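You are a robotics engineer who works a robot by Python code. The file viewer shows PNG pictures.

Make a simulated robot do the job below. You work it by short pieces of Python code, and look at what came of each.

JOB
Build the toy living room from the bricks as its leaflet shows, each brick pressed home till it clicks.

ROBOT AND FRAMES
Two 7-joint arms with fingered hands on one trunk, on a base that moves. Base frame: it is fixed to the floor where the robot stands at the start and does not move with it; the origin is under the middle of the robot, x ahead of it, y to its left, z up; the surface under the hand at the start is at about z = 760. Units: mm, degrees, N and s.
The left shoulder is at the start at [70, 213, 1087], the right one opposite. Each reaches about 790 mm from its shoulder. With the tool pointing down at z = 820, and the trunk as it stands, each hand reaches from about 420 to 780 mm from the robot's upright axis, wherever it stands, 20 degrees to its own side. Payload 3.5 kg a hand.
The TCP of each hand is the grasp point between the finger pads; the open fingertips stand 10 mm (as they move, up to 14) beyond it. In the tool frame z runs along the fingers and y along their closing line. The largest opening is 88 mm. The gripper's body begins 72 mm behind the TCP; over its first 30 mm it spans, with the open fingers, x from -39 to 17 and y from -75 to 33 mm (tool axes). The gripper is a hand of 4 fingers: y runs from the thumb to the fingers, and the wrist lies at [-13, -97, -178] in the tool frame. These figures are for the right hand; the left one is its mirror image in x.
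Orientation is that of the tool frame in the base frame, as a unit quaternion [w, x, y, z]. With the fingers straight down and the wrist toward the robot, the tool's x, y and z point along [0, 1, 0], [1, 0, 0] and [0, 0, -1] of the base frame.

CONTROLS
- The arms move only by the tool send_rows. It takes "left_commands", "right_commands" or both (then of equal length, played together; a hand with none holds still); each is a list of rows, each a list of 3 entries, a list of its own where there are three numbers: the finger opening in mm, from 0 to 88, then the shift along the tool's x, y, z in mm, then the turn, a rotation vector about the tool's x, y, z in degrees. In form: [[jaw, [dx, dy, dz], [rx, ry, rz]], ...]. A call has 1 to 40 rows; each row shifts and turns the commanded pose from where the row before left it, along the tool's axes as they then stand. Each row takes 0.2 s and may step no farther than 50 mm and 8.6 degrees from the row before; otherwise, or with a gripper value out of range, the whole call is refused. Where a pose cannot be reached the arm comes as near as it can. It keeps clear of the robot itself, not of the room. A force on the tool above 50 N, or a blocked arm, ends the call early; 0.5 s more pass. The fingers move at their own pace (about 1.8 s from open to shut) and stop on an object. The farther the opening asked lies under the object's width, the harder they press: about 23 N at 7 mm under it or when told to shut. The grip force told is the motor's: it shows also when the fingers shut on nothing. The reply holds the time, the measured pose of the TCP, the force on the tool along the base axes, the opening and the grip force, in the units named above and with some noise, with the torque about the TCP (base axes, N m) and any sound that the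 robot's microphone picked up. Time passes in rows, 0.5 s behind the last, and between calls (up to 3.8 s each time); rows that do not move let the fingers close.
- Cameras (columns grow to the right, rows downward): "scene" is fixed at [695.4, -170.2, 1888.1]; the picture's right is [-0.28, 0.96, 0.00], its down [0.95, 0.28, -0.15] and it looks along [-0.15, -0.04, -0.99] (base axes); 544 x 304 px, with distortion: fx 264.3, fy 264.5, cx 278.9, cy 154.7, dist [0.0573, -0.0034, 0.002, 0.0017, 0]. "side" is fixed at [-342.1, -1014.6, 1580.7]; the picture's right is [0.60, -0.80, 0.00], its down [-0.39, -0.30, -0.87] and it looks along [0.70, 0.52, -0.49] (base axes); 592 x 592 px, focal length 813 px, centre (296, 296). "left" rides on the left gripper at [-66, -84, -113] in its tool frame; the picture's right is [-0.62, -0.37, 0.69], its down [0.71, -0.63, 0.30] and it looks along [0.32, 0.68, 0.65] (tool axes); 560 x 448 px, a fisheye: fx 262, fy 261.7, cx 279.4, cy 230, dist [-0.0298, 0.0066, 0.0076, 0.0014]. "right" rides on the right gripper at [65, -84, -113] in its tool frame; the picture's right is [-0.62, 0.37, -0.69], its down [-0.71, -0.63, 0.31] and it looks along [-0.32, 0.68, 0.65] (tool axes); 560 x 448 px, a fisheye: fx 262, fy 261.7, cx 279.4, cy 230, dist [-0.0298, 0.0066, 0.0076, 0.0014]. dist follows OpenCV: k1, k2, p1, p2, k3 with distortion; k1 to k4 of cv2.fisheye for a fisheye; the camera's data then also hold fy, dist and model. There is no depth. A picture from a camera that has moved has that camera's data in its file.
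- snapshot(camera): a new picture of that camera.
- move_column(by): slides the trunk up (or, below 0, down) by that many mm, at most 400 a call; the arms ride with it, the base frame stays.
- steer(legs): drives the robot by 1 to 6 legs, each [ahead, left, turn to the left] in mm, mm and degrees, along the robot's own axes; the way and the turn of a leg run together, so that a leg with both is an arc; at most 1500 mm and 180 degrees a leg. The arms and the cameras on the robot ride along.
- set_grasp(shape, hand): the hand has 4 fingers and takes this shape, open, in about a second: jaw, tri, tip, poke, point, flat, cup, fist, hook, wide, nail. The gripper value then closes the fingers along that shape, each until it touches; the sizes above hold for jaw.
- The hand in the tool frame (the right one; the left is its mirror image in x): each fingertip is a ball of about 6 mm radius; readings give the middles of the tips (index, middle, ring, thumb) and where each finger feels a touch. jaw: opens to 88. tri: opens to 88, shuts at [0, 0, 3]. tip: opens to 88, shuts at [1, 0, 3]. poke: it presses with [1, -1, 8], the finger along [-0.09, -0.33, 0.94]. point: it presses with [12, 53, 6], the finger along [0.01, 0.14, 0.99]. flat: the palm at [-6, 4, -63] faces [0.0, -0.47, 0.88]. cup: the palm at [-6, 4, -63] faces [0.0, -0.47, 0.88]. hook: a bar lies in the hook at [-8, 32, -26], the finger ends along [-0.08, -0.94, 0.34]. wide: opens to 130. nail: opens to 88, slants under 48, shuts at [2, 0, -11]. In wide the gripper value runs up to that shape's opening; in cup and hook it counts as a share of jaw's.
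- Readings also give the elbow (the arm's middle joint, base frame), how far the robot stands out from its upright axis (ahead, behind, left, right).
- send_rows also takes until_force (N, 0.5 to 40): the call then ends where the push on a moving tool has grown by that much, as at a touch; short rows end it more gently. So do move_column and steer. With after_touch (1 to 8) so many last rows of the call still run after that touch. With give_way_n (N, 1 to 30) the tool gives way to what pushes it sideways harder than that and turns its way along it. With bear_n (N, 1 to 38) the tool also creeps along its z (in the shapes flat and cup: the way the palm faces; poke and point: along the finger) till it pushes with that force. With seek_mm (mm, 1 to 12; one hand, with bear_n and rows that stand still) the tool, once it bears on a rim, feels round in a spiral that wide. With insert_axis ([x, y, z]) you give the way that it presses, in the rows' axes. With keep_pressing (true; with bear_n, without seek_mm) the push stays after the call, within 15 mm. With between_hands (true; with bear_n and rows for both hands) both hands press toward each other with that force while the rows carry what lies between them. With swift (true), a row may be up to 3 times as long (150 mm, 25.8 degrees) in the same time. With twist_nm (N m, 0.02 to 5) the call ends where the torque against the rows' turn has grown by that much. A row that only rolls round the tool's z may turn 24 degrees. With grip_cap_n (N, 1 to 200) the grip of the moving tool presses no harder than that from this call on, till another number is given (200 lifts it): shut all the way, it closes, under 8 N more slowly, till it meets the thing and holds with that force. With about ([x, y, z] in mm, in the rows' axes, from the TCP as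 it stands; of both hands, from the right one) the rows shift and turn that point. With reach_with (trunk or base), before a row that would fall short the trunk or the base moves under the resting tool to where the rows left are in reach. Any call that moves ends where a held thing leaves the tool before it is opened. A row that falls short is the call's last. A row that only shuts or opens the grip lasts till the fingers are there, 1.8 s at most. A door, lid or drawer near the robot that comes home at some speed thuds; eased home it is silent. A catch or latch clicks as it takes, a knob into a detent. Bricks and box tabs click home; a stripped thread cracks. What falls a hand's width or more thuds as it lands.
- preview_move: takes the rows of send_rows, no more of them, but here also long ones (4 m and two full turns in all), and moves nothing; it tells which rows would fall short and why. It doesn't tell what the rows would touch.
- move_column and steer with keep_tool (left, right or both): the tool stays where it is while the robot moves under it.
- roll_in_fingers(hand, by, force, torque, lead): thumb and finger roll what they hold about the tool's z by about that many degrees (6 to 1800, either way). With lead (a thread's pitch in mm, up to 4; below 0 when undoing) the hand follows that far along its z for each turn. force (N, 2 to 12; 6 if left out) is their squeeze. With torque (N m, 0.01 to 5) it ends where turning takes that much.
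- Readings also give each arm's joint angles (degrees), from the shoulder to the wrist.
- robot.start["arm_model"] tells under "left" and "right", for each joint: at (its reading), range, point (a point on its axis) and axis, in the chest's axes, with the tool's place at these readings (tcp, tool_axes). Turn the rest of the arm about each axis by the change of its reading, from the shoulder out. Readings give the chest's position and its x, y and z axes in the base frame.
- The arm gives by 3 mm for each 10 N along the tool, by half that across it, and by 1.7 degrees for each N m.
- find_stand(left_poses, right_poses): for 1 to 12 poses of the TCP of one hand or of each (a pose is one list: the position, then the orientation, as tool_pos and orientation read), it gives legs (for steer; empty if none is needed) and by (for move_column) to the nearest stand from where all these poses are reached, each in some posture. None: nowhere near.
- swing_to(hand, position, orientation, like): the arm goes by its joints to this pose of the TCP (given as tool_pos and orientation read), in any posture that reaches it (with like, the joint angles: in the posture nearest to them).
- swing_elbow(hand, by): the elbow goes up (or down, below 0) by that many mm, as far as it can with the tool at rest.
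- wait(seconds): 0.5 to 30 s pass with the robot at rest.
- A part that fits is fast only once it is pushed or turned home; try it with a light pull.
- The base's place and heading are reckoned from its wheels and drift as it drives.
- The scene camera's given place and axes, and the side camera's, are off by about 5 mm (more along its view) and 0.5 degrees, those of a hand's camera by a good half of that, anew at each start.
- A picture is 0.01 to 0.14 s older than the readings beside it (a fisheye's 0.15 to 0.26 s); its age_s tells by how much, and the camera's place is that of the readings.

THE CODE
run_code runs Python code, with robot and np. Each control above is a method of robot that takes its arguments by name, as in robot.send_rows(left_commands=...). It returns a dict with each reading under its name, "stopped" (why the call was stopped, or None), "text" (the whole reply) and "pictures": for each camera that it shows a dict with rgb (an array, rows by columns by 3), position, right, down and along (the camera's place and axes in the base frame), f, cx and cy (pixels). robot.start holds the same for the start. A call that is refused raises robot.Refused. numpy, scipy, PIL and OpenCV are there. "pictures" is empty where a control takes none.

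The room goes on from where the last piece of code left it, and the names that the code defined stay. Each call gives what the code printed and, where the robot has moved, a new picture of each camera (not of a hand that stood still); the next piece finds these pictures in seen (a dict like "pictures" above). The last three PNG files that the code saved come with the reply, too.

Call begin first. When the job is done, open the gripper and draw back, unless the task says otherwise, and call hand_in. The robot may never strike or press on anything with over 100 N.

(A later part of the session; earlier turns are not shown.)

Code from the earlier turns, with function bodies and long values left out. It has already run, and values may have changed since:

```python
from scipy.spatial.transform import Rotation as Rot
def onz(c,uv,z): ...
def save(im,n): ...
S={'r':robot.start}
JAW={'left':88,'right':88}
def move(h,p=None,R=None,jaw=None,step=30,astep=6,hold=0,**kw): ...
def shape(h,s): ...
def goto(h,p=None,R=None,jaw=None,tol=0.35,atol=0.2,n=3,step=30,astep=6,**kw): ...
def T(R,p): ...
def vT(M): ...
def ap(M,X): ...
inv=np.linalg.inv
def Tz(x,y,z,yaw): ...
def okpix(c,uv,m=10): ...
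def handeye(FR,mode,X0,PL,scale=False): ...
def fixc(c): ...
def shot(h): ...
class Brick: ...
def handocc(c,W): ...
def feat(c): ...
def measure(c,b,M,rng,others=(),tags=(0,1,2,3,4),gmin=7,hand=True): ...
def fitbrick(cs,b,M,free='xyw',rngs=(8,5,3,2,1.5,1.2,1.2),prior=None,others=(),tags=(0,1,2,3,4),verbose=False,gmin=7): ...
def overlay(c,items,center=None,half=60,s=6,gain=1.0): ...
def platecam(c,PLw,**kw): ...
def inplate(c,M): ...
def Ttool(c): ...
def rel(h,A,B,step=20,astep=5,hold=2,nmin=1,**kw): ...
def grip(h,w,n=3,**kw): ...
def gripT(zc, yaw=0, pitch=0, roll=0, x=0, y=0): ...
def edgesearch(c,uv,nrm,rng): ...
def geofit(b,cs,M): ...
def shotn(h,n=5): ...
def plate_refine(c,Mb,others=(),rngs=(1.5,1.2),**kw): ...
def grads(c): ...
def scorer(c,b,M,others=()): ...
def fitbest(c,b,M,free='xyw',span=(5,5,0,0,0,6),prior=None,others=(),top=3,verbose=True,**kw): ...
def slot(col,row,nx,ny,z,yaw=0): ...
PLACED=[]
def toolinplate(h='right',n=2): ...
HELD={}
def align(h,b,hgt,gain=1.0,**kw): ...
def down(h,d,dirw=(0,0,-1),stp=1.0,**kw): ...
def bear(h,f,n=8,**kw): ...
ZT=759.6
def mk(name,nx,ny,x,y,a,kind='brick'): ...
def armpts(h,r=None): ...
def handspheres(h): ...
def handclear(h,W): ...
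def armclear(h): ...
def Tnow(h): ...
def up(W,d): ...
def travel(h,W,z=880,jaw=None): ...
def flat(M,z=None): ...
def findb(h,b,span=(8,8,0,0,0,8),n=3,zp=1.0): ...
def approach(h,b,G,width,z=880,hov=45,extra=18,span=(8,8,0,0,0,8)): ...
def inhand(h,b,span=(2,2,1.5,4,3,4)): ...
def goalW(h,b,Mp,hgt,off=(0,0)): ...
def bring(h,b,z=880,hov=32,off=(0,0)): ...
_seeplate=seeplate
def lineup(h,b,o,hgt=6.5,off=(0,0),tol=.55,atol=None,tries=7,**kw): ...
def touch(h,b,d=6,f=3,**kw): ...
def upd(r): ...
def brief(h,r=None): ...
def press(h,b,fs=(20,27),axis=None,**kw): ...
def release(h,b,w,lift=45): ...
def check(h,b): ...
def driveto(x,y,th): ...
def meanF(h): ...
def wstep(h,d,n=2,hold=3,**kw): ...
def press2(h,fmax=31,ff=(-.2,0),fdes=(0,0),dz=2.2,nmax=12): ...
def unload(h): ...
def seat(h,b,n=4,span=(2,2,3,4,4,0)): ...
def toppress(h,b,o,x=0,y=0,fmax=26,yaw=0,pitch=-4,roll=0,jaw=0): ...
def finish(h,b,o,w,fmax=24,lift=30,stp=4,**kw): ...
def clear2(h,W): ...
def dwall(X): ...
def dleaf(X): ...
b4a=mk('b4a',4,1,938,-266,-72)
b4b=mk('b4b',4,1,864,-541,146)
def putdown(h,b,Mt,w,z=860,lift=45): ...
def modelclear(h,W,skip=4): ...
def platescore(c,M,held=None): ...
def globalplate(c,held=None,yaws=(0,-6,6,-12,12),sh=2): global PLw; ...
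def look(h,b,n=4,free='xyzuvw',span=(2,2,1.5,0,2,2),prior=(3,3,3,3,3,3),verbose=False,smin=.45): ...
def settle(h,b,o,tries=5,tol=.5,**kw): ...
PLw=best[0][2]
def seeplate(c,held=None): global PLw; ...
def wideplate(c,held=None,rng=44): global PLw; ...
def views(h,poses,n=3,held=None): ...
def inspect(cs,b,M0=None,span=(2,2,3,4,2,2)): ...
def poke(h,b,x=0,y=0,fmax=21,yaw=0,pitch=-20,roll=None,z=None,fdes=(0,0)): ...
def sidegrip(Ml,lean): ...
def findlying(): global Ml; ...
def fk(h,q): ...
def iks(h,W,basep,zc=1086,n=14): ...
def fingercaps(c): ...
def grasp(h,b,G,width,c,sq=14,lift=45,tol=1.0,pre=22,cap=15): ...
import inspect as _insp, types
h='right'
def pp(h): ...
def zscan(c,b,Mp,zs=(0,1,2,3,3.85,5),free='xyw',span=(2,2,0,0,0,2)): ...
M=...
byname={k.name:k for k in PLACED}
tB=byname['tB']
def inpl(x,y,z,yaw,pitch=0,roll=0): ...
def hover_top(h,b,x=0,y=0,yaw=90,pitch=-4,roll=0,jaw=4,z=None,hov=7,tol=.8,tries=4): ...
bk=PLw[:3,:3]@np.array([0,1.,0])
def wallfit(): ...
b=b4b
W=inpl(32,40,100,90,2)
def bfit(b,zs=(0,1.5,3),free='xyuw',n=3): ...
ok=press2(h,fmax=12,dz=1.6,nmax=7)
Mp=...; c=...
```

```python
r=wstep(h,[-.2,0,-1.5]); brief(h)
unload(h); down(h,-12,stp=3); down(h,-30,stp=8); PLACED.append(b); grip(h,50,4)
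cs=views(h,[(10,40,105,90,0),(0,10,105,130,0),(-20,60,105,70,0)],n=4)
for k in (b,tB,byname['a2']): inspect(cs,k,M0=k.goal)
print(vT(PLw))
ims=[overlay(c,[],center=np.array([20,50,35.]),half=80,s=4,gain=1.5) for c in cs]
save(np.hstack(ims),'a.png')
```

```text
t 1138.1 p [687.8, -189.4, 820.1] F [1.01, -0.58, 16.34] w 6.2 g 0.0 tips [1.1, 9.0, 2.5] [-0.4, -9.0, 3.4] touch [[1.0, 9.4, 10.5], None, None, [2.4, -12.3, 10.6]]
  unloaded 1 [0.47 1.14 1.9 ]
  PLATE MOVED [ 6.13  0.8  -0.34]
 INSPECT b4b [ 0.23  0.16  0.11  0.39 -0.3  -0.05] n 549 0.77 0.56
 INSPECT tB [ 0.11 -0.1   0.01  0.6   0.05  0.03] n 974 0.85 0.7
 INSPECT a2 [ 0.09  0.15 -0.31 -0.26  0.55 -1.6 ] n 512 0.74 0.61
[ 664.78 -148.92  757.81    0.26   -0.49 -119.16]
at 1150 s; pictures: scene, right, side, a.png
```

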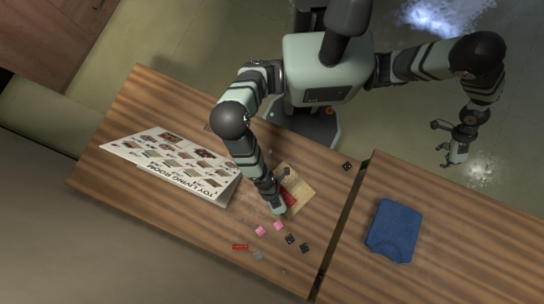

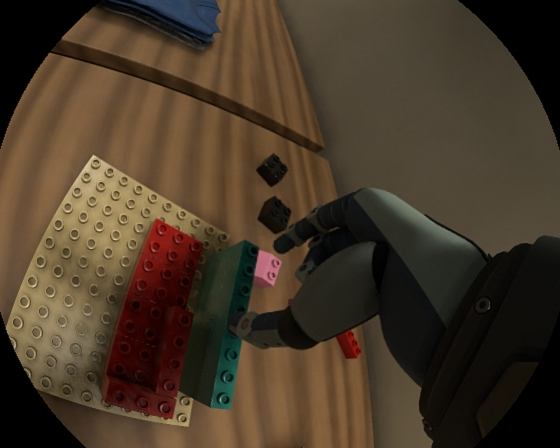

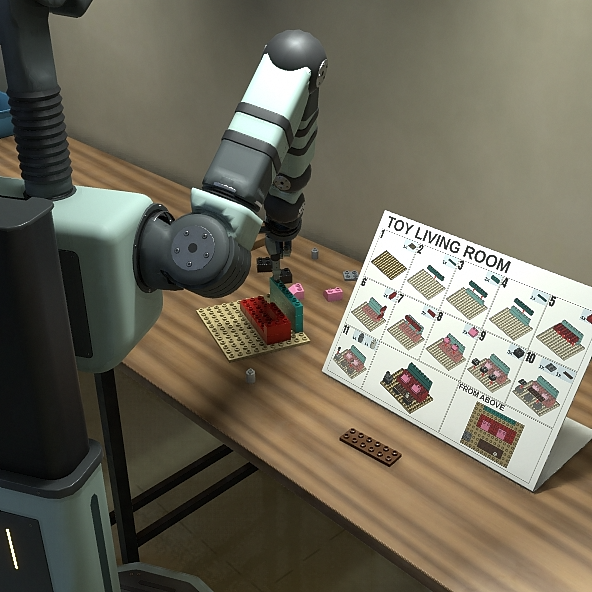

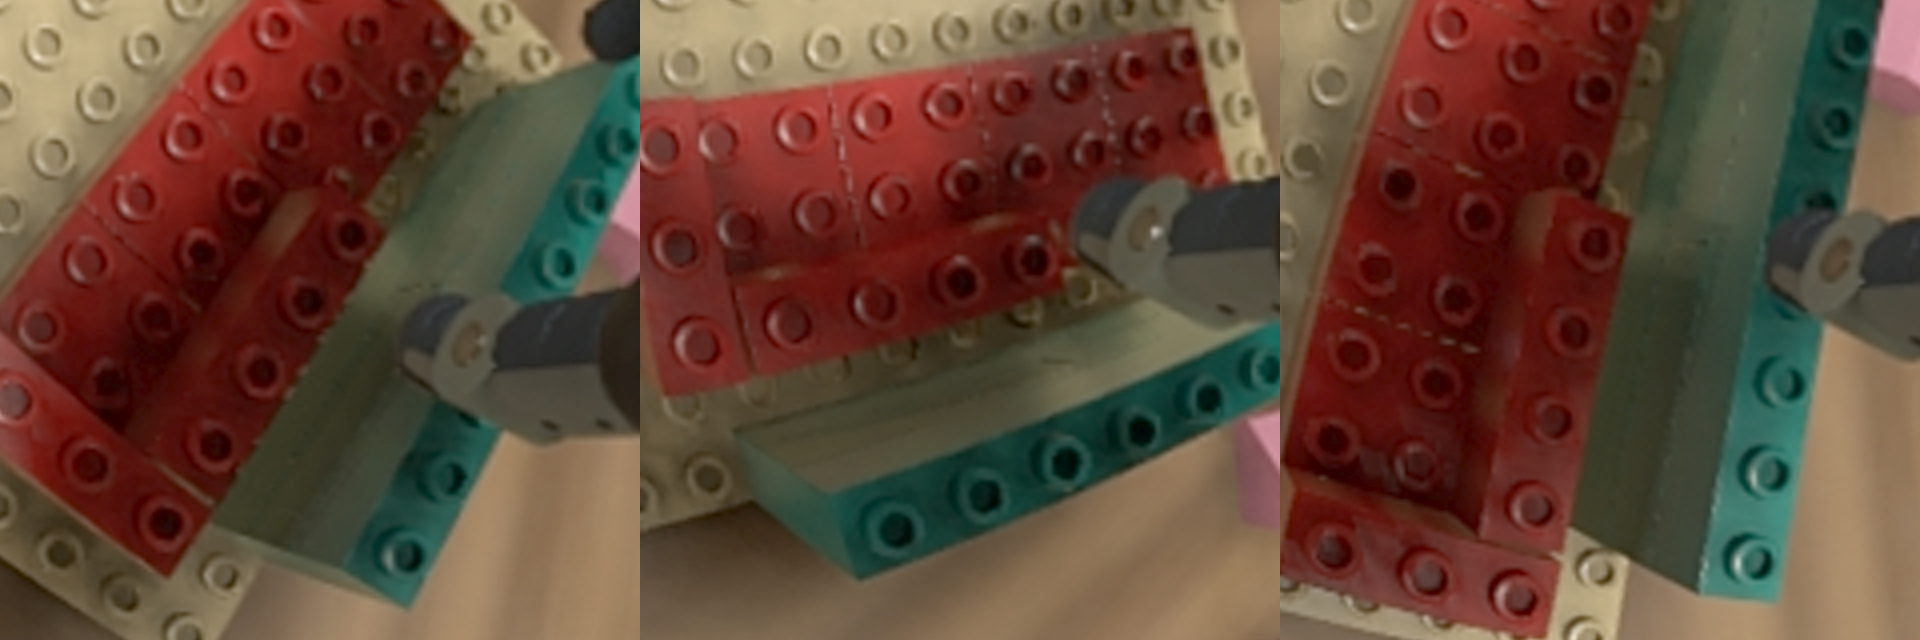

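```python
b=b4a; print(vT(b.M))
X,Y,TH=S['r']['robot x, y, heading']; print(X,Y,TH, S['r']['chest position'])
for base in ((X,Y,TH),(215,-100,20)):
  for (yaw,pitch,roll) in ((0,0,0),(0,0,-12),(0,0,-22),(0,8,-15),(-90,0,0),(-90,-15,0)):
    W=b.M@gripT(12.5,yaw,pitch,roll); s=iks(h,W,base,n=8)
    print(base,(yaw,pitch,roll),'hand yaw',round(np.degrees(np.arctan2(W[1,1],W[0,1]))),clear2(h,W),[(k[0],k[1],k[2]) for k in s[:2]])
```

```text
[ 936.6 -266.3  759.6    0.     0.   -71.3]
220.0 -165.4 19.8 [222.4, -160.2, 1093.9]
(220.0, -165.4, 19.8) (0, 0, 0) hand yaw 19 (10, array([27., -4.])) [(60, -20, [104.0, 39.0, 39.0, 71.0, 24.0, 1.0, -48.0]), (59, -16, [107.0, 36.0, 31.0, 72.0, 18.0, -1.0, -43.0])]
(220.0, -165.4, 19.8) (0, 0, -12) hand yaw 19 (14, array([53., 41.])) [(52, 13, [105.0, 34.0, 39.0, 73.0, 32.0, 10.0, -49.0]), (50, 10, [103.0, 35.0, 43.0, 73.0, 34.0, 11.0, -51.0])]
(220.0, -165.4, 19.8) (0, 0, -22) hand yaw 19 (18, array([83., 83.])) [(39, 66, [110.0, 16.0, 14.0, 75.0, 26.0, 9.0, -30.0]), (39, 24, [98.0, 34.0, 54.0, 71.0, 45.0, 23.0, -58.0])]
(220.0, -165.4, 19.8) (0, 8, -15) hand yaw 17 (9, array([84., 79.])) [(43, 39, [102.0, 27.0, 40.0, 62.0, 41.0, 1.0, -50.0]), (41, 56, [108.0, 18.0, 17.0, 66.0, 26.0, -7.0, -33.0])]
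(220.0, -165.4, 19.8) (-90, 0, 0) hand yaw -71 (16, array([83., 98.])) [(18, 56, [84.0, -5.0, -19.0, 21.0, 42.0, -62.0, 59.0]), (18, 56, [84.0, -5.0, -19.0, 21.0, 42.0, -62.0, 60.0])]
(220.0, -165.4, 19.8) (-90, -15, 0) hand yaw -71 (28, array([107., 127.])) [(19, 71, [64.0, 8.0, 125.0, 26.0, -23.0, 96.0, -95.0]), (17, 71, [69.0, 9.0, 130.0, 22.0, 28.0, 94.0, -51.0])]
(215, -100, 20) (0, 0, 0) hand yaw 19 (10, array([27., -4.])) [(64, -12, [106.0, 46.0, 35.0, 70.0, 19.0, -4.0, -54.0]), (63, -10, [107.0, 45.0, 32.0, 70.0, 17.0, -4.0, -52.0])]
(215, -100, 20) (0, 0, -12) hand yaw 19 (14, array([53., 41.])) [(59, 31, [111.0, 36.0, 21.0, 75.0, 19.0, 5.0, -46.0]), (59, 24, [108.0, 40.0, 31.0, 74.0, 25.0, 7.0, -53.0])]
(215, -100, 20) (0, 0, -22) hand yaw 19 (18, array([83., 83.])) [(53, 63, [111.0, 30.0, 19.0, 77.0, 25.0, 12.0, -44.0]), (53, 63, [111.0, 30.0, 20.0, 77.0, 25.0, 12.0, -44.0])]
(215, -100, 20) (0, 8, -15) hand yaw 17 (9, array([84., 79.])) [(50, 53, [106.0, 33.0, 31.0, 65.0, 34.0, -2.0, -51.0]), (45, 46, [103.0, 37.0, 41.0, 64.0, 39.0, 2.0, -58.0])]
(215, -100, 20) (-90, 0, 0) hand yaw -71 (16, array([83., 98.])) [(26, 56, [90.0, 3.0, -7.0, 31.0, 48.0, -47.0, 50.0]), (25, 56, [88.0, 3.0, -5.0, 27.0, 51.0, -48.0, 46.0])]
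(215, -100, 20) (-90, -15, 0) hand yaw -71 (28, array([107., 127.])) [(19, 71, [79.0, -4.0, -27.0, 21.0, 51.0, -56.0, 56.0]), (18, 71, [78.0, -4.0, -27.0, 20.0, 51.0, -56.0, 55.0])]
at 1150 s; pictures: none, as the robot has not moved
```

```python
G=gripT(12.0,0,-8,-27); W=b.M@G; print(clear2(h,W),clear2(h,up(W,45)))
def steppath(h,W,n=4,minc=25,jaw=None):
    A=Tnow(h); rv=Rot.from_matrix(A[:3,:3].T@W[:3,:3]).as_rotvec()
    for u in np.linspace(0,1,n+1)[1:]:
        X=T(A[:3,:3]@Rot.from_rotvec(rv*u).as_matrix(),A[:3,3]*(1-u)+W[:3,3]*u); assert handclear(h,X)>10
        r=move(h,X[:3,3],X[:3,:3],jaw=jaw); ac=armclear(h); print(' step',round(u,2),ac,r[h+'_joint angles'])
        assert not r['stopped']
        if ac[:3].min()<minc: print(' TOO CLOSE'); return False
    grip(h,JAW[h],2); return True
Wh=W.copy(); Wh[2,3]=880
ok=steppath(h,Wh,4,jaw=32)
c=shotn(h,3); save(overlay(c,[(b,b.M)],half=90,s=5,gain=1.5),'a.png')
```

```text
(26, array([75., 81.])) (26, array([75., 91.]))
 step 0.25 [277. 115.  96. 100.] [141.2, 10.3, 2.4, 118.5, 0.0, 15.4, -26.3]
 step 0.5 [268. 104.  83.  86.] [138.1, 7.9, 0.3, 110.7, 4.8, 14.5, -23.9]
 step 0.75 [252.  93.  77.  76.] [133.3, 5.9, -1.8, 101.5, 10.1, 14.3, -21.2]
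 step 1.0 [226.  87.  83.  24.] [126.6, 4.3, -3.8, 89.3, 15.0, 11.3, -19.8]
at 1155 s; pictures: scene, right, side, a.png
```

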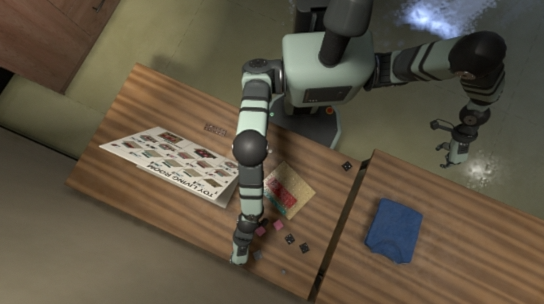

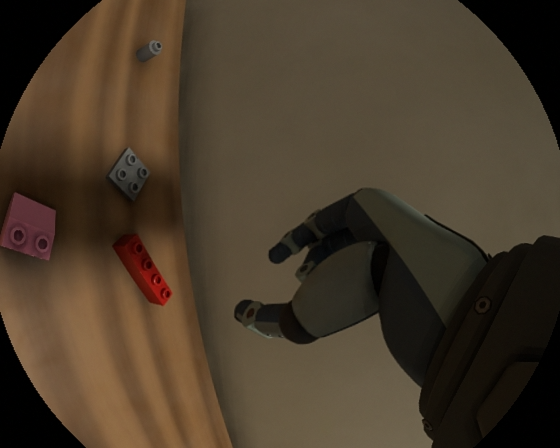

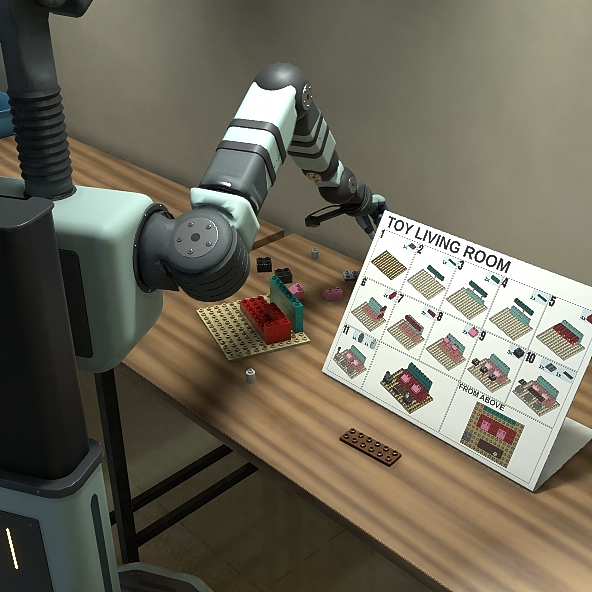

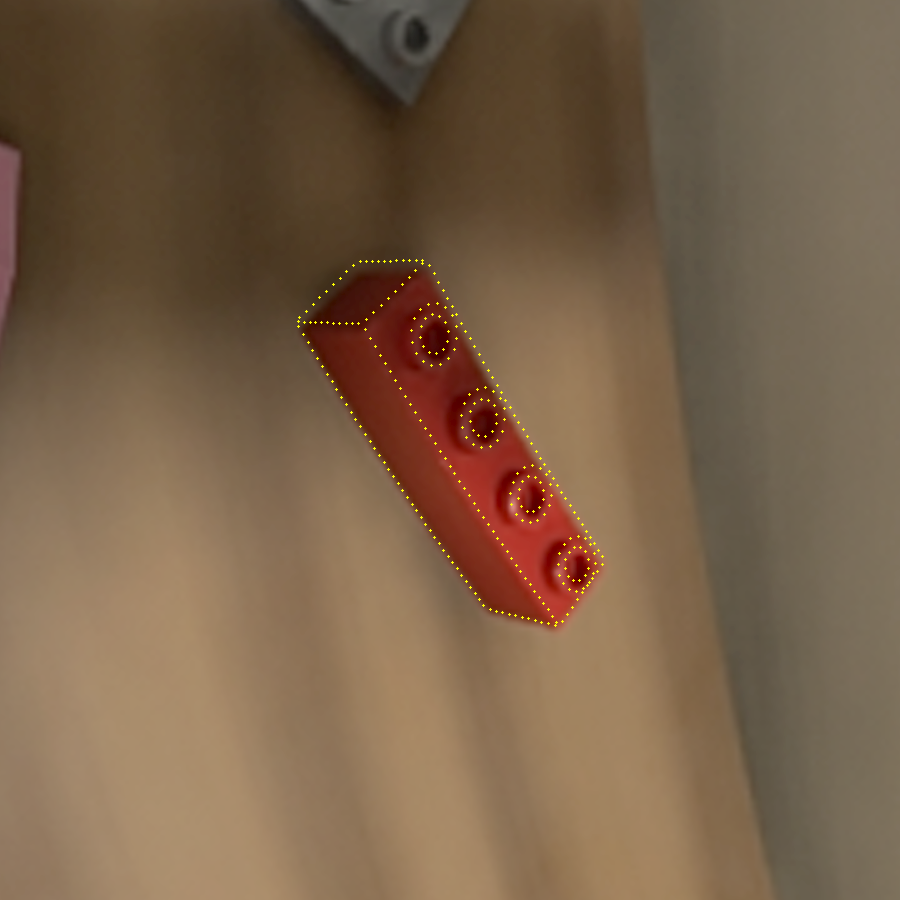

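```python
c,s=findb(h,b,(4,4,0,0,0,4))
W=up(b.M@G,45); r=rel(h,Ttool(c),W,step=15); print(armclear(h))
c,s=findb(h,b,(4,4,0,0,0,4))
o=grasp(h,b,G,15.6,c,sq=15.6,lift=45,cap=8)
save(overlay(o[0],[(b,o[1])],gain=1.5),'a.png'); print(vT(o[1]))
```

```text
find b4a [ 937.17 -267.89  758.48  -71.51] moved [ 1.69  0.03 -0.21] n 284 0.85 score 0.68
[187.  76.  83.  25.]
 find b4a [ 936.82 -267.73  759.4   -71.53] moved [-0.26 -0.29 -0.02] n 260 0.8 score 0.63
 find b4a [ 934.26 -268.12  759.6   -71.27] moved [-0.44 -2.55  0.26] n 190 0.82 score 0.58
 find b4a [ 935.35 -267.69  759.26  -71.48] moved [-0.06  1.17 -0.21] n 152 0.76 score 0.52
 tool off [-0.11 -0.55  0.35] F [-0.11  0.5  -0.12] clear [156.  71.  84.  27.]
 t 1161.8 p [934.9, -267.4, 773.1] F [0.12, 0.16, 0.09] w 9.9 g 8.7 tips [-0.5, 9.8, 3.9] [0.4, -13.3, 2.5] touch [[0.0, 7.4, 2.6], None, None, [-0.2, -8.5, 3.3]]
b4a n 140 inl 0.73 rms 0.34 score 0.627 sd [0.29 0.3  0.24 0.46 0.27 0.37]
 slip [ 0.49  0.22 -0.21  1.44 -0.36  2.35] w 9.9
 tips in brick [  0.67  10.05  12.04  -0.29 -13.04  10.51] tool y in brick [-0.02  0.99  0.1 ]
[ 936.57 -268.69  803.94    0.9    -1.09  -69.16]
at 1164 s; pictures: scene, right, side, a.png
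```

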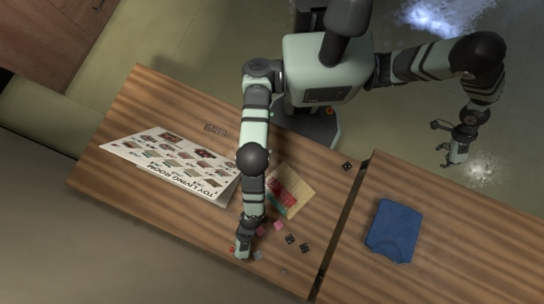

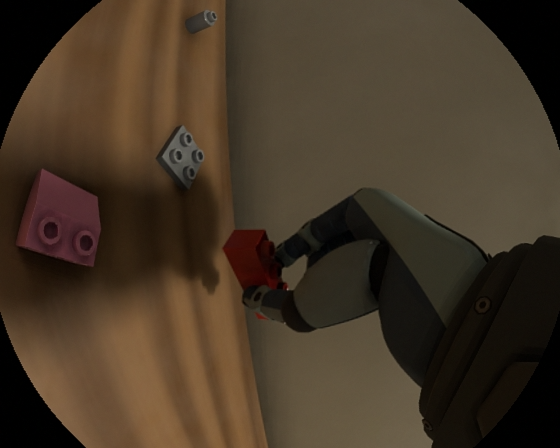

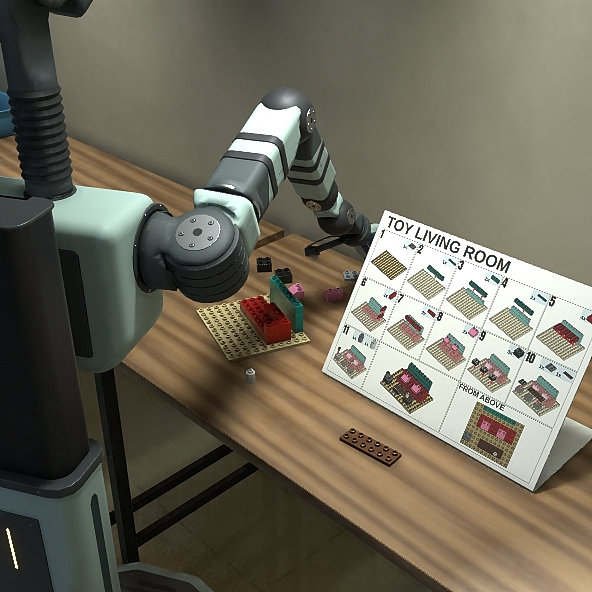

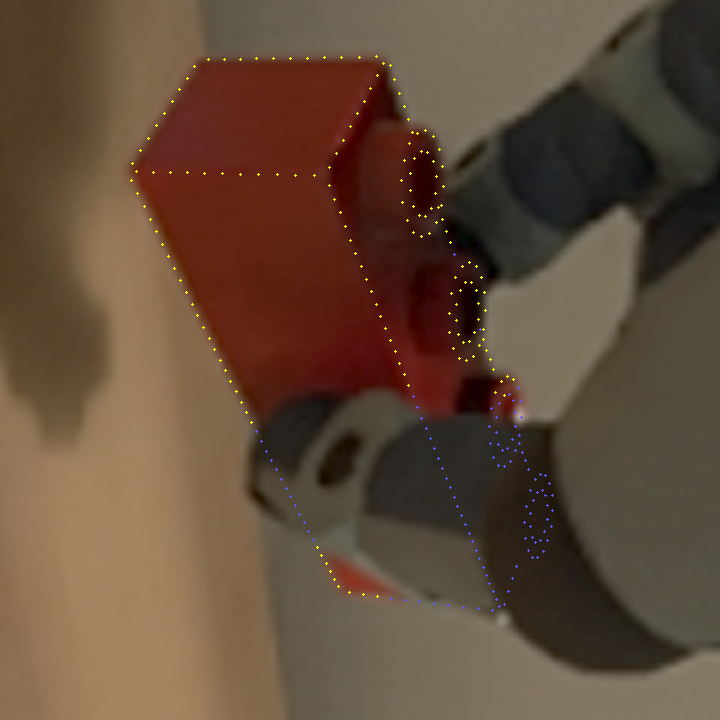

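```python
cs_=seen['scene']; print([np.round(onz(cs_,np.array([uv],float),ZT)).tolist() for uv in ((361,161),(335,231),(309,299))])
Mt=Tz(735,0,ZT,-30); W=Mt@inv(HELD[h]); print(np.degrees(np.arctan2(W[1,1],W[0,1])))
move(h,Tnow(h)[:3,3]*[1,1,0]+[0,0,890],step=20)
Wh=W.copy(); Wh[2,3]=890; ok=steppath(h,Wh,3)
c,s=putdown(h,b,Mt,30,z=850,lift=60)
save(overlay(c,[(b,b.M)],gain=1.5),'a.png')
```

```text
[[[452.0, 124.0, 760.0]], [[764.0, 90.0, 760.0]], [[1040.0, 54.0, 760.0]]]
61.18490253416114
  off [3.5  0.13 1.73] [ 0.27 -0.07 -0.12]
 step 0.33 [276. 152. 136. 105.] [134.4, -2.2, 3.4, 103.5, 13.8, 18.2, -21.5]
  off [-3.71  0.07 -3.63] [ 0.1  -0.11 -0.36]
 step 0.67 [309. 224. 206. 194.] [138.5, -10.9, 12.7, 111.8, 14.3, 23.1, -20.0]
  off [ 2.39 -0.5   2.  ] [-0.41 -0.24  0.04]
 step 1.0 [312. 289. 283. 271.] [138.2, -11.0, 28.9, 111.2, 21.0, 22.5, -26.8]
 clear [250. 248. 265. 256.]
b4a n 149 inl 0.68 rms 0.38 score 0.566 sd [0.3  0.3  0.24 0.54 0.26 0.29]
 slip [ 0.12  0.71 -0.29 -0.2  -0.15 -0.71] w 9.8
  [stopped: stopped in row 9 (right hand): the force on the tool changed by as much as was asked; the comma ]
 find b4a [733.44  -1.35 759.21 -29.78] moved [-0.68 -1.95  0.22] n 268 0.79 score 0.66
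at 1180 s; pictures: scene, right, side, a.png
```

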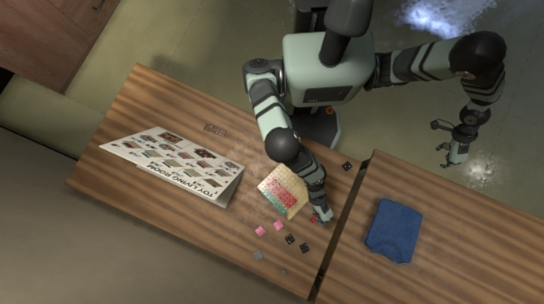

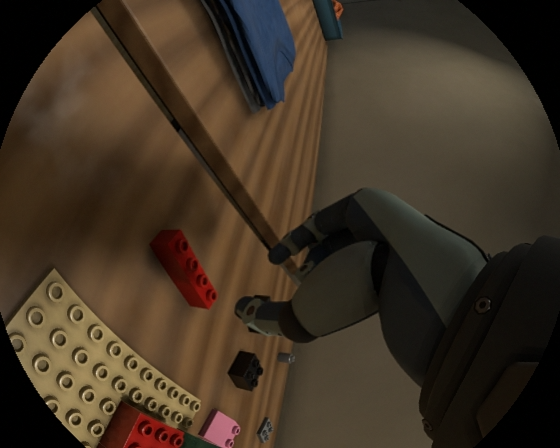

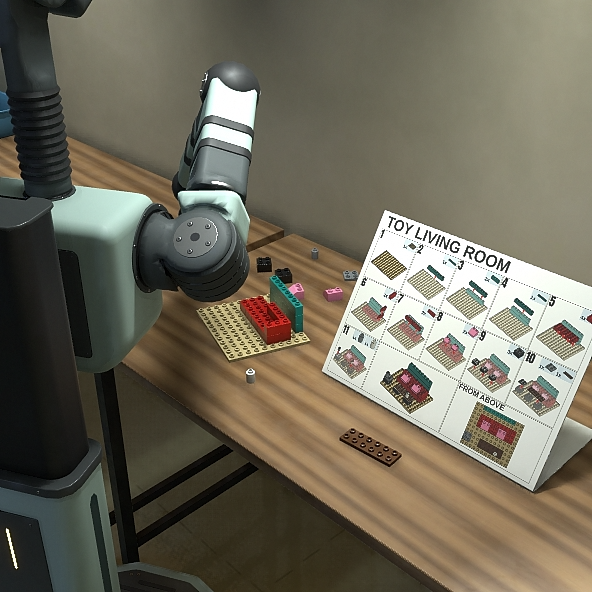

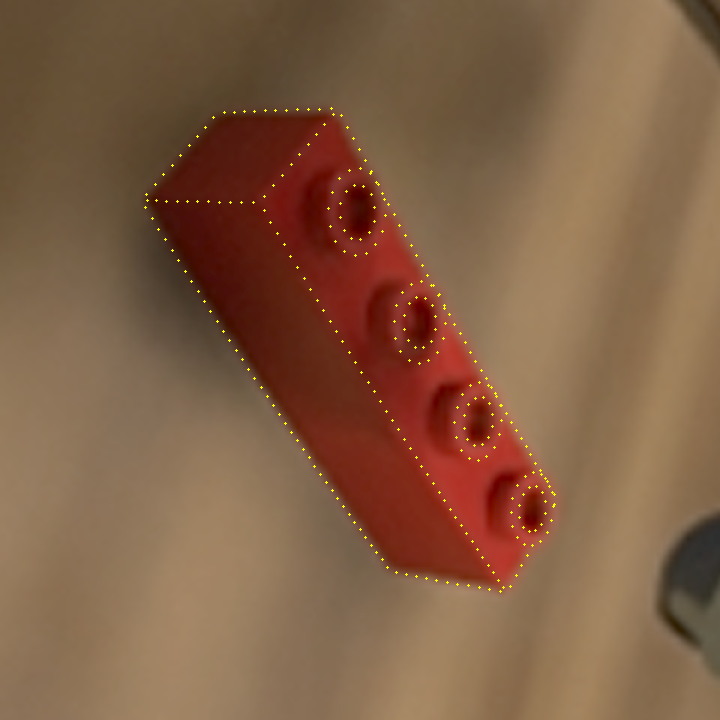

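```python
G=gripT(13.8,0,18); W=up(b.M@G,90); goto(h,W[:3,3],W[:3,:3],n=1,tol=3,atol=1); print(S['r']['right_joint angles'])
shape(h,'tri'); grip(h,25,4)
W=up(b.M@G,35); goto(h,W[:3,3],W[:3,:3],n=1,tol=2,atol=1)
c,s=findb(h,b,(4,4,0,0,0,3))
o=grasp(h,b,G,15.6,c,sq=15.6,lift=40,tol=.9,pre=16,cap=5)
print('pitch',pp(h))
save(overlay(o[0],[(b,o[1])],gain=1.5),'a.png')
```

```text
[124.8, -0.8, 32.9, 84.2, 20.2, -24.9, -35.6]
 find b4a [733.54  -0.23 759.2  -30.  ] moved [-0.46  1.02 -0.23] n 195 0.85 score 0.6
 find b4a [733.23  -0.34 759.02 -29.97] moved [-0.22 -0.25  0.04] n 183 0.78 score 0.6
 find b4a [733.29  -1.51 759.54 -29.87] moved [ 0.64 -0.98  0.1 ] n 175 0.75 score 0.62
 tool off [-0.2  -0.42 -0.99] F [0.36 0.16 0.14] clear [209. 208. 251. 244.]
 t 1190.3 p [733.9, -0.4, 777.1] F [-0.07, 0.02, 0.54] w 16.5 g 5.0 tips [7.4, 13.8, 3.0] [0.2, -12.9, 1.3] touch [[7.3, 9.7, 3.9], [-6.0, 8.6, 3.6], None, [-0.5, -6.9, 0.9]]
b4a n 160 inl 0.82 rms 0.32 score 0.597 sd [0.18 0.24 0.54 0.35 0.53 0.33]
 slip [ 0.29  0.29  0.09 -5.41 -0.36 -1.24] w 16.4
 tips in brick [ -7.73  12.02  11.24   0.12 -13.5   18.61] tool y in brick [-0.02  0.98 -0.22]
pitch 12.5
at 1192 s; pictures: scene, right, side, a.png
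```

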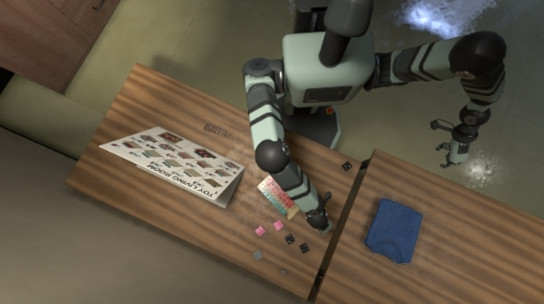

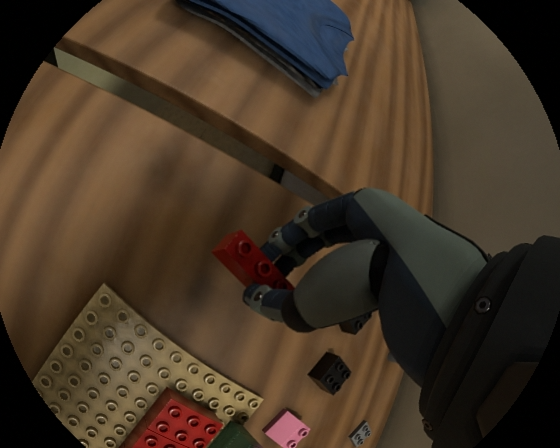

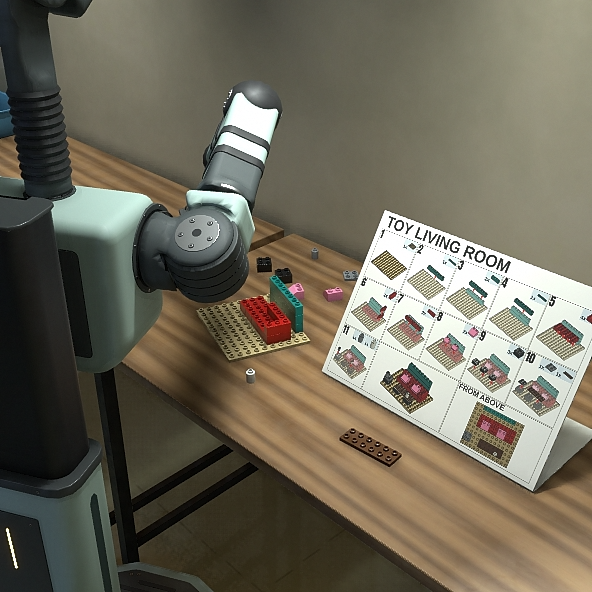

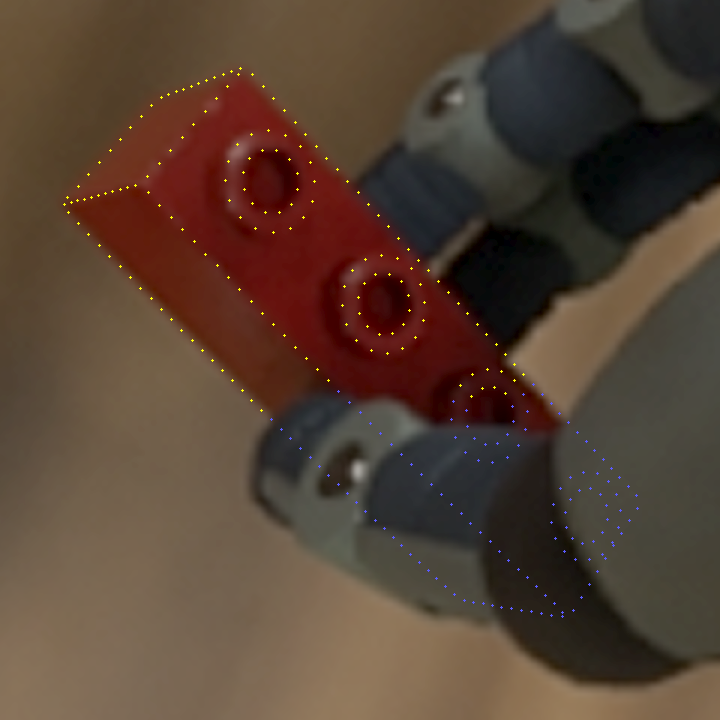

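```python
b.goal=slot(2,2,4,1,19.2,180)
travel(h,goalW(h,b,PLw,45,(-4,-3)),885); print(armclear(h), S['r']['right_joint angles'])
o=look(h,b,n=4,span=(2,2,1.5,4,2,2)); print('pitch',pp(h)); brief(h)
for hg,of,tl in ((24,(-4,-4),1.5),(8,(-3,-3),1.0)):
    o,ok=lineup(h,b,o,hgt=hg,off=of,tol=tl,atol=1.2,tries=3); print('==',hg,ok,'pitch',pp(h),'plate',vT(PLw)[[0,1,5]],'F',meanF(h))
c,M,Mp,err=o
save(overlay(c,[(b,M)]+[(k,Mp@k.goal,(0,255,255)) for k in PLACED if k.name in('tB','b4b')],half=80,s=5,gain=1.5),'a.png')
```

```text
[231. 138. 148. 118.] [127.3, 5.5, 9.6, 90.2, -12.4, -53.0, -120.5]
  plate search
Traceback (most recent call last):
  File "code139", line 3, in <module>
    o=look(h,b,n=4,span=(2,2,1.5,4,2,2)); print('pitch',pp(h)); brief(h)
  File "code75", line 23, in look
    Mp,ip=seeplate(c,(b,Ttool(c)@Bg)); oth=[(o,Mp@o.goal) for o in PLACED]
          ~~~~~~~~^^^^^^^^^^^^^^^^^^^
  File "code93", line 16, in seeplate
    cand=[(platescore(c,best[1]@Tz(16*i,16*j,0,0),held),i,j) for i in range(-2,3) for j in range(-2,3)]; cand.sort(key=lambda x:-x[0][0]); print('  ',[(round(k[0][0],2),k[1],k[2]) for k in cand[:2]])
                        ~~~~^^^
TypeError: 'NoneType' object is not subscriptable
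at 1198 s; pictures: scene, right, side
```

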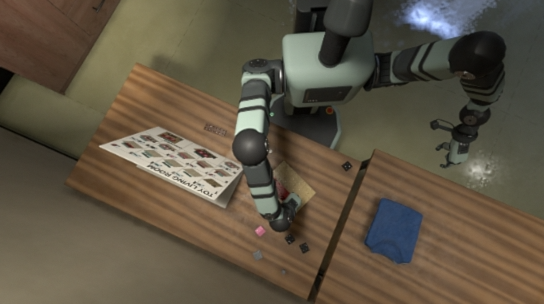

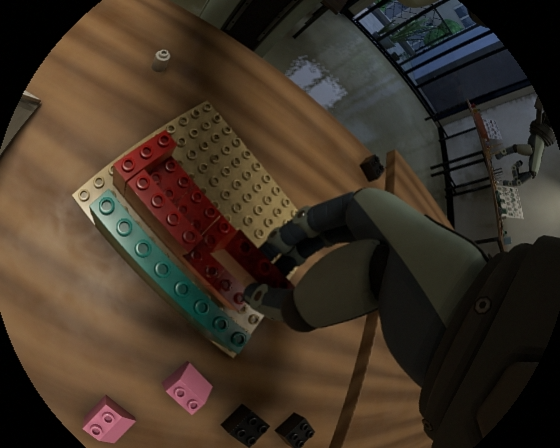

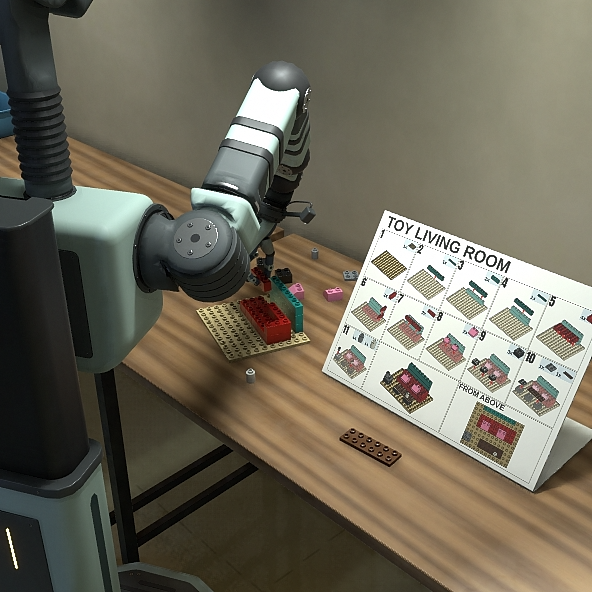

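```python
import traceback
print(vT(PLw))
c=shotn(h,4)
try: _seeplate(c,(b,Ttool(c)@HELD[h]))
except Exception: traceback.print_exc()
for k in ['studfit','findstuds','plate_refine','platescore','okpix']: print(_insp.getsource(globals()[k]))
```

```text
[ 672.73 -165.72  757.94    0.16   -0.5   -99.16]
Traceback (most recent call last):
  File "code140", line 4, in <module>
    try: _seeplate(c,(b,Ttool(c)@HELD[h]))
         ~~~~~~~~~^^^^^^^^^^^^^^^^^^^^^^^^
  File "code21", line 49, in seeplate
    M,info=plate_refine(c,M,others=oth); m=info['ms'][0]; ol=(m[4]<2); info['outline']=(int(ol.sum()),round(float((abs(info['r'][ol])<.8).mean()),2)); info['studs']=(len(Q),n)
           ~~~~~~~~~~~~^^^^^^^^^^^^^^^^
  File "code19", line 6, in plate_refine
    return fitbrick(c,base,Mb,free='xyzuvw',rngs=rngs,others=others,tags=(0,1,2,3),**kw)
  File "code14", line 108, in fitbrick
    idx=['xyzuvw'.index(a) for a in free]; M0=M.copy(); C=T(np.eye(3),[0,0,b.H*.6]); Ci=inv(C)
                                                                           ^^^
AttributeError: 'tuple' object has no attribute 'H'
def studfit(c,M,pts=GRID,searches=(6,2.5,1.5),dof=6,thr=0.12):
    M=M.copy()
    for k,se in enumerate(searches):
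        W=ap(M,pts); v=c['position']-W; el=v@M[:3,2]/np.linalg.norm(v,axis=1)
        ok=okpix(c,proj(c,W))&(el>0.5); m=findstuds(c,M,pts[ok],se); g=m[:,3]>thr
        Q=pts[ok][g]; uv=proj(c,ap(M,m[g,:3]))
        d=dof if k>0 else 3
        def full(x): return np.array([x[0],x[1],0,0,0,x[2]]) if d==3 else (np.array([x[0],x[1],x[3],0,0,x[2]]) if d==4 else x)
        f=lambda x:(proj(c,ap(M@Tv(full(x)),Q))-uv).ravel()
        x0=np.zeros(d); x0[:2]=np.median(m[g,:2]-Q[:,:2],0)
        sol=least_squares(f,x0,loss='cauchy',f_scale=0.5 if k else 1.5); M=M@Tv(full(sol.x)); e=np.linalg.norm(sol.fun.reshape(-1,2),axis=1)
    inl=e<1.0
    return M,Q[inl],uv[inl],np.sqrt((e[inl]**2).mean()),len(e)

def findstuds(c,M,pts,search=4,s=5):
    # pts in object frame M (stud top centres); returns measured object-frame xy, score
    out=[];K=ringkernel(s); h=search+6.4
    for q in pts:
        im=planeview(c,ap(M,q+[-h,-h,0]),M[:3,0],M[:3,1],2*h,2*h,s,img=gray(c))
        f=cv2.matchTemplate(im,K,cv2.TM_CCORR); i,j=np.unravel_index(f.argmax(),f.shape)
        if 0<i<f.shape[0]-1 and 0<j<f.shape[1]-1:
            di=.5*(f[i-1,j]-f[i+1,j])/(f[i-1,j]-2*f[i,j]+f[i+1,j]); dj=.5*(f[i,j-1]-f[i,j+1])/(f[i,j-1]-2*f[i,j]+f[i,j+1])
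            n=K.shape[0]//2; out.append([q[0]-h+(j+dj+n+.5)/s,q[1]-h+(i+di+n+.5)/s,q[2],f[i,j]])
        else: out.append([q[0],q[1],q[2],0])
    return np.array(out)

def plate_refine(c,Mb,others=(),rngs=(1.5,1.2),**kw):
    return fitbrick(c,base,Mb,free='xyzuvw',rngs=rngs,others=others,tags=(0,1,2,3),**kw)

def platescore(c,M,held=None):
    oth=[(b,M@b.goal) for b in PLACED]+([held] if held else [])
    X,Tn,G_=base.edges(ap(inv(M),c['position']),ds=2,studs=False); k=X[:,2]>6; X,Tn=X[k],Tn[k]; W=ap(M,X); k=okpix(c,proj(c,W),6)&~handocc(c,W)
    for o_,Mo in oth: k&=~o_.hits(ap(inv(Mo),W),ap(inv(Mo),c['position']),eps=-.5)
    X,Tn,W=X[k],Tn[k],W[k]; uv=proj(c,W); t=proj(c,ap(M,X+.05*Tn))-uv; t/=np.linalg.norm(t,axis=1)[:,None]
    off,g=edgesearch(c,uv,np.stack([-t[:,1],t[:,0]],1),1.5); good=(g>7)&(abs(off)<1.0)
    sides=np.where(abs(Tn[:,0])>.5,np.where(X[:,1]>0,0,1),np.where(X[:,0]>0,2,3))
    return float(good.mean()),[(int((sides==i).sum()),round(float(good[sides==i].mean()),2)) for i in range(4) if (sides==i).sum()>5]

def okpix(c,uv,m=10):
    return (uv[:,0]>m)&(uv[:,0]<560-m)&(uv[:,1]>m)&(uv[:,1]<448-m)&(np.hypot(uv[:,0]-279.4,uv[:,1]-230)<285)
at 1198 s; pictures: none, as the robot has not moved
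```

```python
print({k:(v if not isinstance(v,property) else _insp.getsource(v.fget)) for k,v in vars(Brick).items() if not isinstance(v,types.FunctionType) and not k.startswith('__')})
import dis
deps=set()
def gl(co):
    for ins in dis.get_instructions(co):
        if ins.opname=='LOAD_GLOBAL': deps.add(ins.argval)
    for k_ in co.co_consts:
        if isinstance(k_,types.CodeType): gl(k_)
for k,v in list(globals().items()):
    if isinstance(v,types.FunctionType) and v.__globals__ is globals(): gl(v.__code__)
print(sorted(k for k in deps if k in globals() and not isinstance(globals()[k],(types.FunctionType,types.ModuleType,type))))
```

```text
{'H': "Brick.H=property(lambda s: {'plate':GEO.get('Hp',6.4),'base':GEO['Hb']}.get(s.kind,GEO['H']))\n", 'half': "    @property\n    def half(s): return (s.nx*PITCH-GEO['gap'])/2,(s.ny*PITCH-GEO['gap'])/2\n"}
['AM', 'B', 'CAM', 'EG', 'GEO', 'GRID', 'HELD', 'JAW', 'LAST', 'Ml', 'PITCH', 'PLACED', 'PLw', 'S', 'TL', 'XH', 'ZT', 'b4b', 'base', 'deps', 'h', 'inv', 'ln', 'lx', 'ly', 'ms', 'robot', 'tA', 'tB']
at 1198 s; pictures: none, as the robot has not moved
```

```python
base=Brick('base',12,10,'base')
PLw=Tz(664.8,-148.9,759.5,-119.2)
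o=look(h,b,n=4,span=(2,2,1.5,4,2,2)); print('pitch',pp(h),vT(PLw)); brief(h)
for hg,of,tl in ((24,(-4,-4),1.5),(8,(-3,-3),1.0)):
    o,ok=lineup(h,b,o,hgt=hg,off=of,tol=tl,atol=1.2,tries=3); print('==',hg,ok,'pitch',pp(h),'plate',vT(PLw)[[0,1,5]],'F',meanF(h))
c,M,Mp,err=o
save(overlay(c,[(b,M)]+[(k,Mp@k.goal,(0,255,255)) for k in PLACED if k.name in('tB','b4b')],half=80,s=5,gain=1.5),'a.png')
```

```text
err [ 5.39  3.25 43.51 -3.17 -0.55  1.24] slip [-0.1 -0.4 -0.2 -2.8 -0.9  1.1] | n 158 0.86 0.61 | pl 39 0.96
pitch 9.7 [ 665.38 -148.8   759.34    0.29    0.33 -119.11]
 t 1198.3 p [715.8, -134.4, 845.9] F [-0.3, 0.12, -0.09] w 15.2 g 5.0 tips [8.1, 13.7, 3.0] [0.0, -11.4, 1.9] touch [[7.7, 10.1, 4.0], [-7.0, 10.3, 3.8], None, [0.1, -7.0, 1.0]]
 err [ 4.84  2.94 25.49  0.2   0.05 -0.  ] slip [ 0.   0.1 -0.1  0.1  0.1  0.1] | n 149 0.79 0.61 | pl 37 0.93
== 24 True pitch 9.7 plate [ 663.57 -150.48 -119.14] F [-0.14  0.2  -0.01]
 err [ 3.04  3.36  7.49  0.3  -0.06 -0.05] slip [-0.1 -0.1  0.4  0.1 -0.2 -0.1] | n 152 0.8 0.63 | pl 36 0.96
== 8 True pitch 9.9 plate [ 664.14 -149.33 -119.15] F [ 0.23  0.   -0.27]
at 1201 s; pictures: scene, right, side, a.png
```

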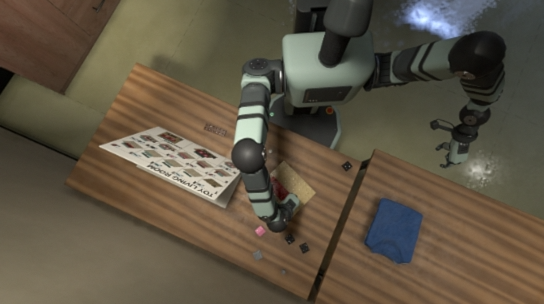

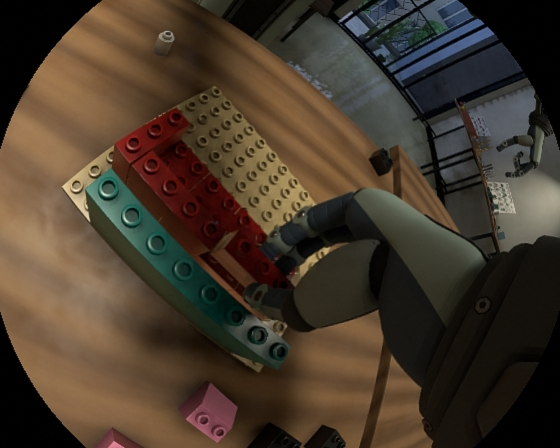

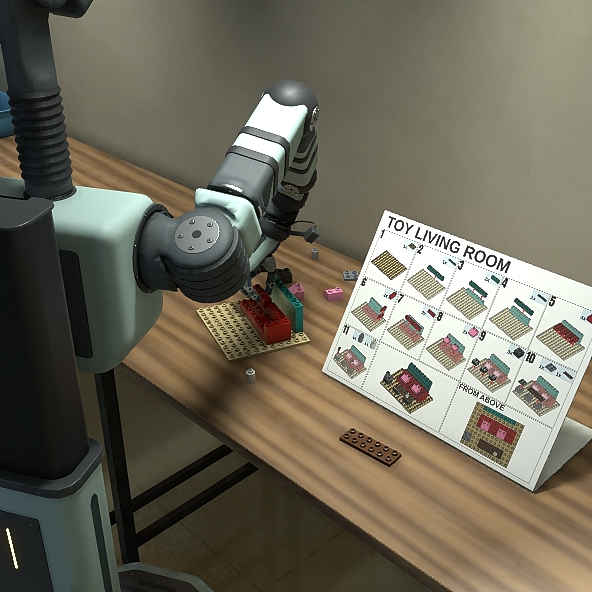

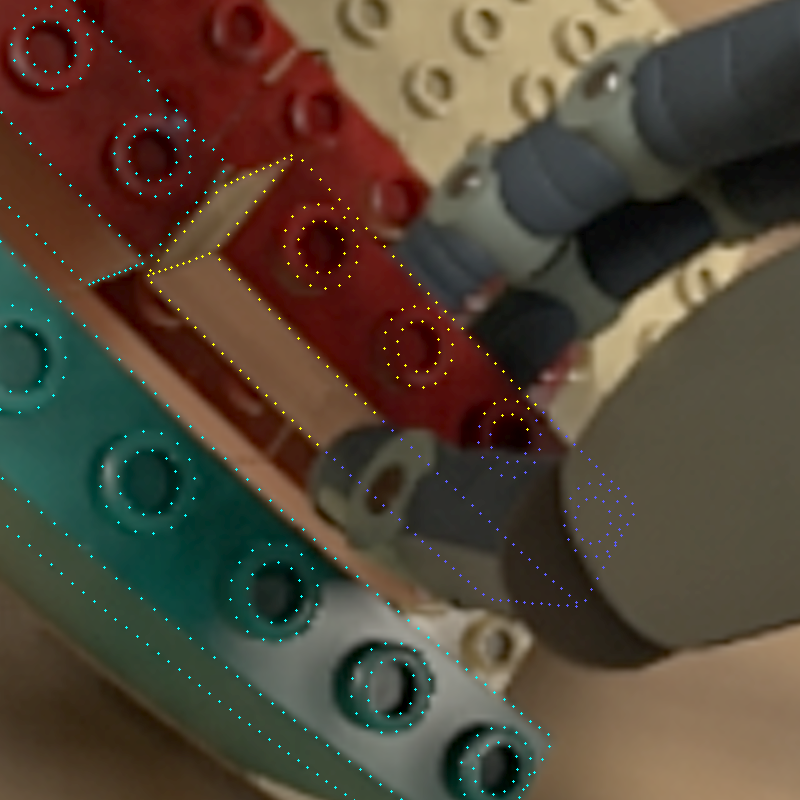

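```python
o,ok=lineup(h,b,o,hgt=6,off=(-.8,-1),tol=.7,atol=1.0,tries=3); print('==',ok,'pitch',pp(h),'plate',vT(PLw)[[0,1,5]])
o,ok=lineup(h,b,o,hgt=5.5,off=(-.1,0),tol=.45,atol=1.0,tries=5); print('==',ok,'pitch',pp(h),'plate',vT(PLw)[[0,1,5]],'F',meanF(h))
if ok:
    o=touch(h,b,d=5,f=2); print('pitch',pp(h),'plate',vT(PLw)[[0,1,5]]); grip(h,JAW[h],2); brief(h)
c,Mp=bfit(b,zs=(2,3,3.85),n=6) if False else (o[0],o[2]); zscan(c,b,Mp,zs=(2,3,3.85),free='xyuw')
save(overlay(c,[(b,o[1])],half=60,s=7,gain=1.5),'a.png')
```

```text
err [ 0.32  0.91  6.53 -0.66  0.63  0.31] slip [-0.4 -0.2  0.3 -0.2  0.7  0.3] | n 132 0.77 0.61 | pl 35 0.97
== True pitch 9.6 plate [ 663.5 -148.7 -119.3]
 err [ 0.1   1.39  5.76 -0.27 -0.57  0.22] slip [ 0.5  0.  -0.3 -0.2 -0.8 -0.4] | n 125 0.82 0.57 | pl 35 0.94
 err [ 0.17  1.19  5.9  -3.27  2.    0.  ] slip [-0.7 -0.7  0.5 -3.3  2.2 -0.2] | n 136 0.78 0.6 | pl 34 0.96
 err [ 1.51  3.38  5.35 -1.16 -0.66  0.35] slip [ 0.6  0.1 -0.   0.  -1.2 -0.6] | n 140 0.76 0.63 | pl 35 0.98
 err [ 0.74  4.69  4.14 -0.37 -0.13  0.73] slip [ 0.5  0.1 -0.8 -0.7 -0.  -0.4] | n 121 0.72 0.58 | pl 34 1.0
 err [ 1.12  4.03  5.08  0.75 -0.6   0.89] slip [ 0.9  0.  -0.8  0.8 -0.8 -0.1] | n 122 0.73 0.58 | pl 33 0.99
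== False pitch 6.3 plate [ 675.47 -153.49 -122.91] F [-0.36  0.61  0.17]
  z 2 [ 0.26  3.46  2.01  1.54 -0.01 -0.92] n 78 0.54 0.43 0.4
  z 3 [ 1.62  3.05  3.   -0.3  -0.   -0.74] n 92 0.5 0.41 0.497
  z 3.85 [ 1.19  3.03  3.86  1.02 -0.01  0.58] n 92 0.6 0.37 0.478
at 1207 s; pictures: scene, right, side, a.png
```

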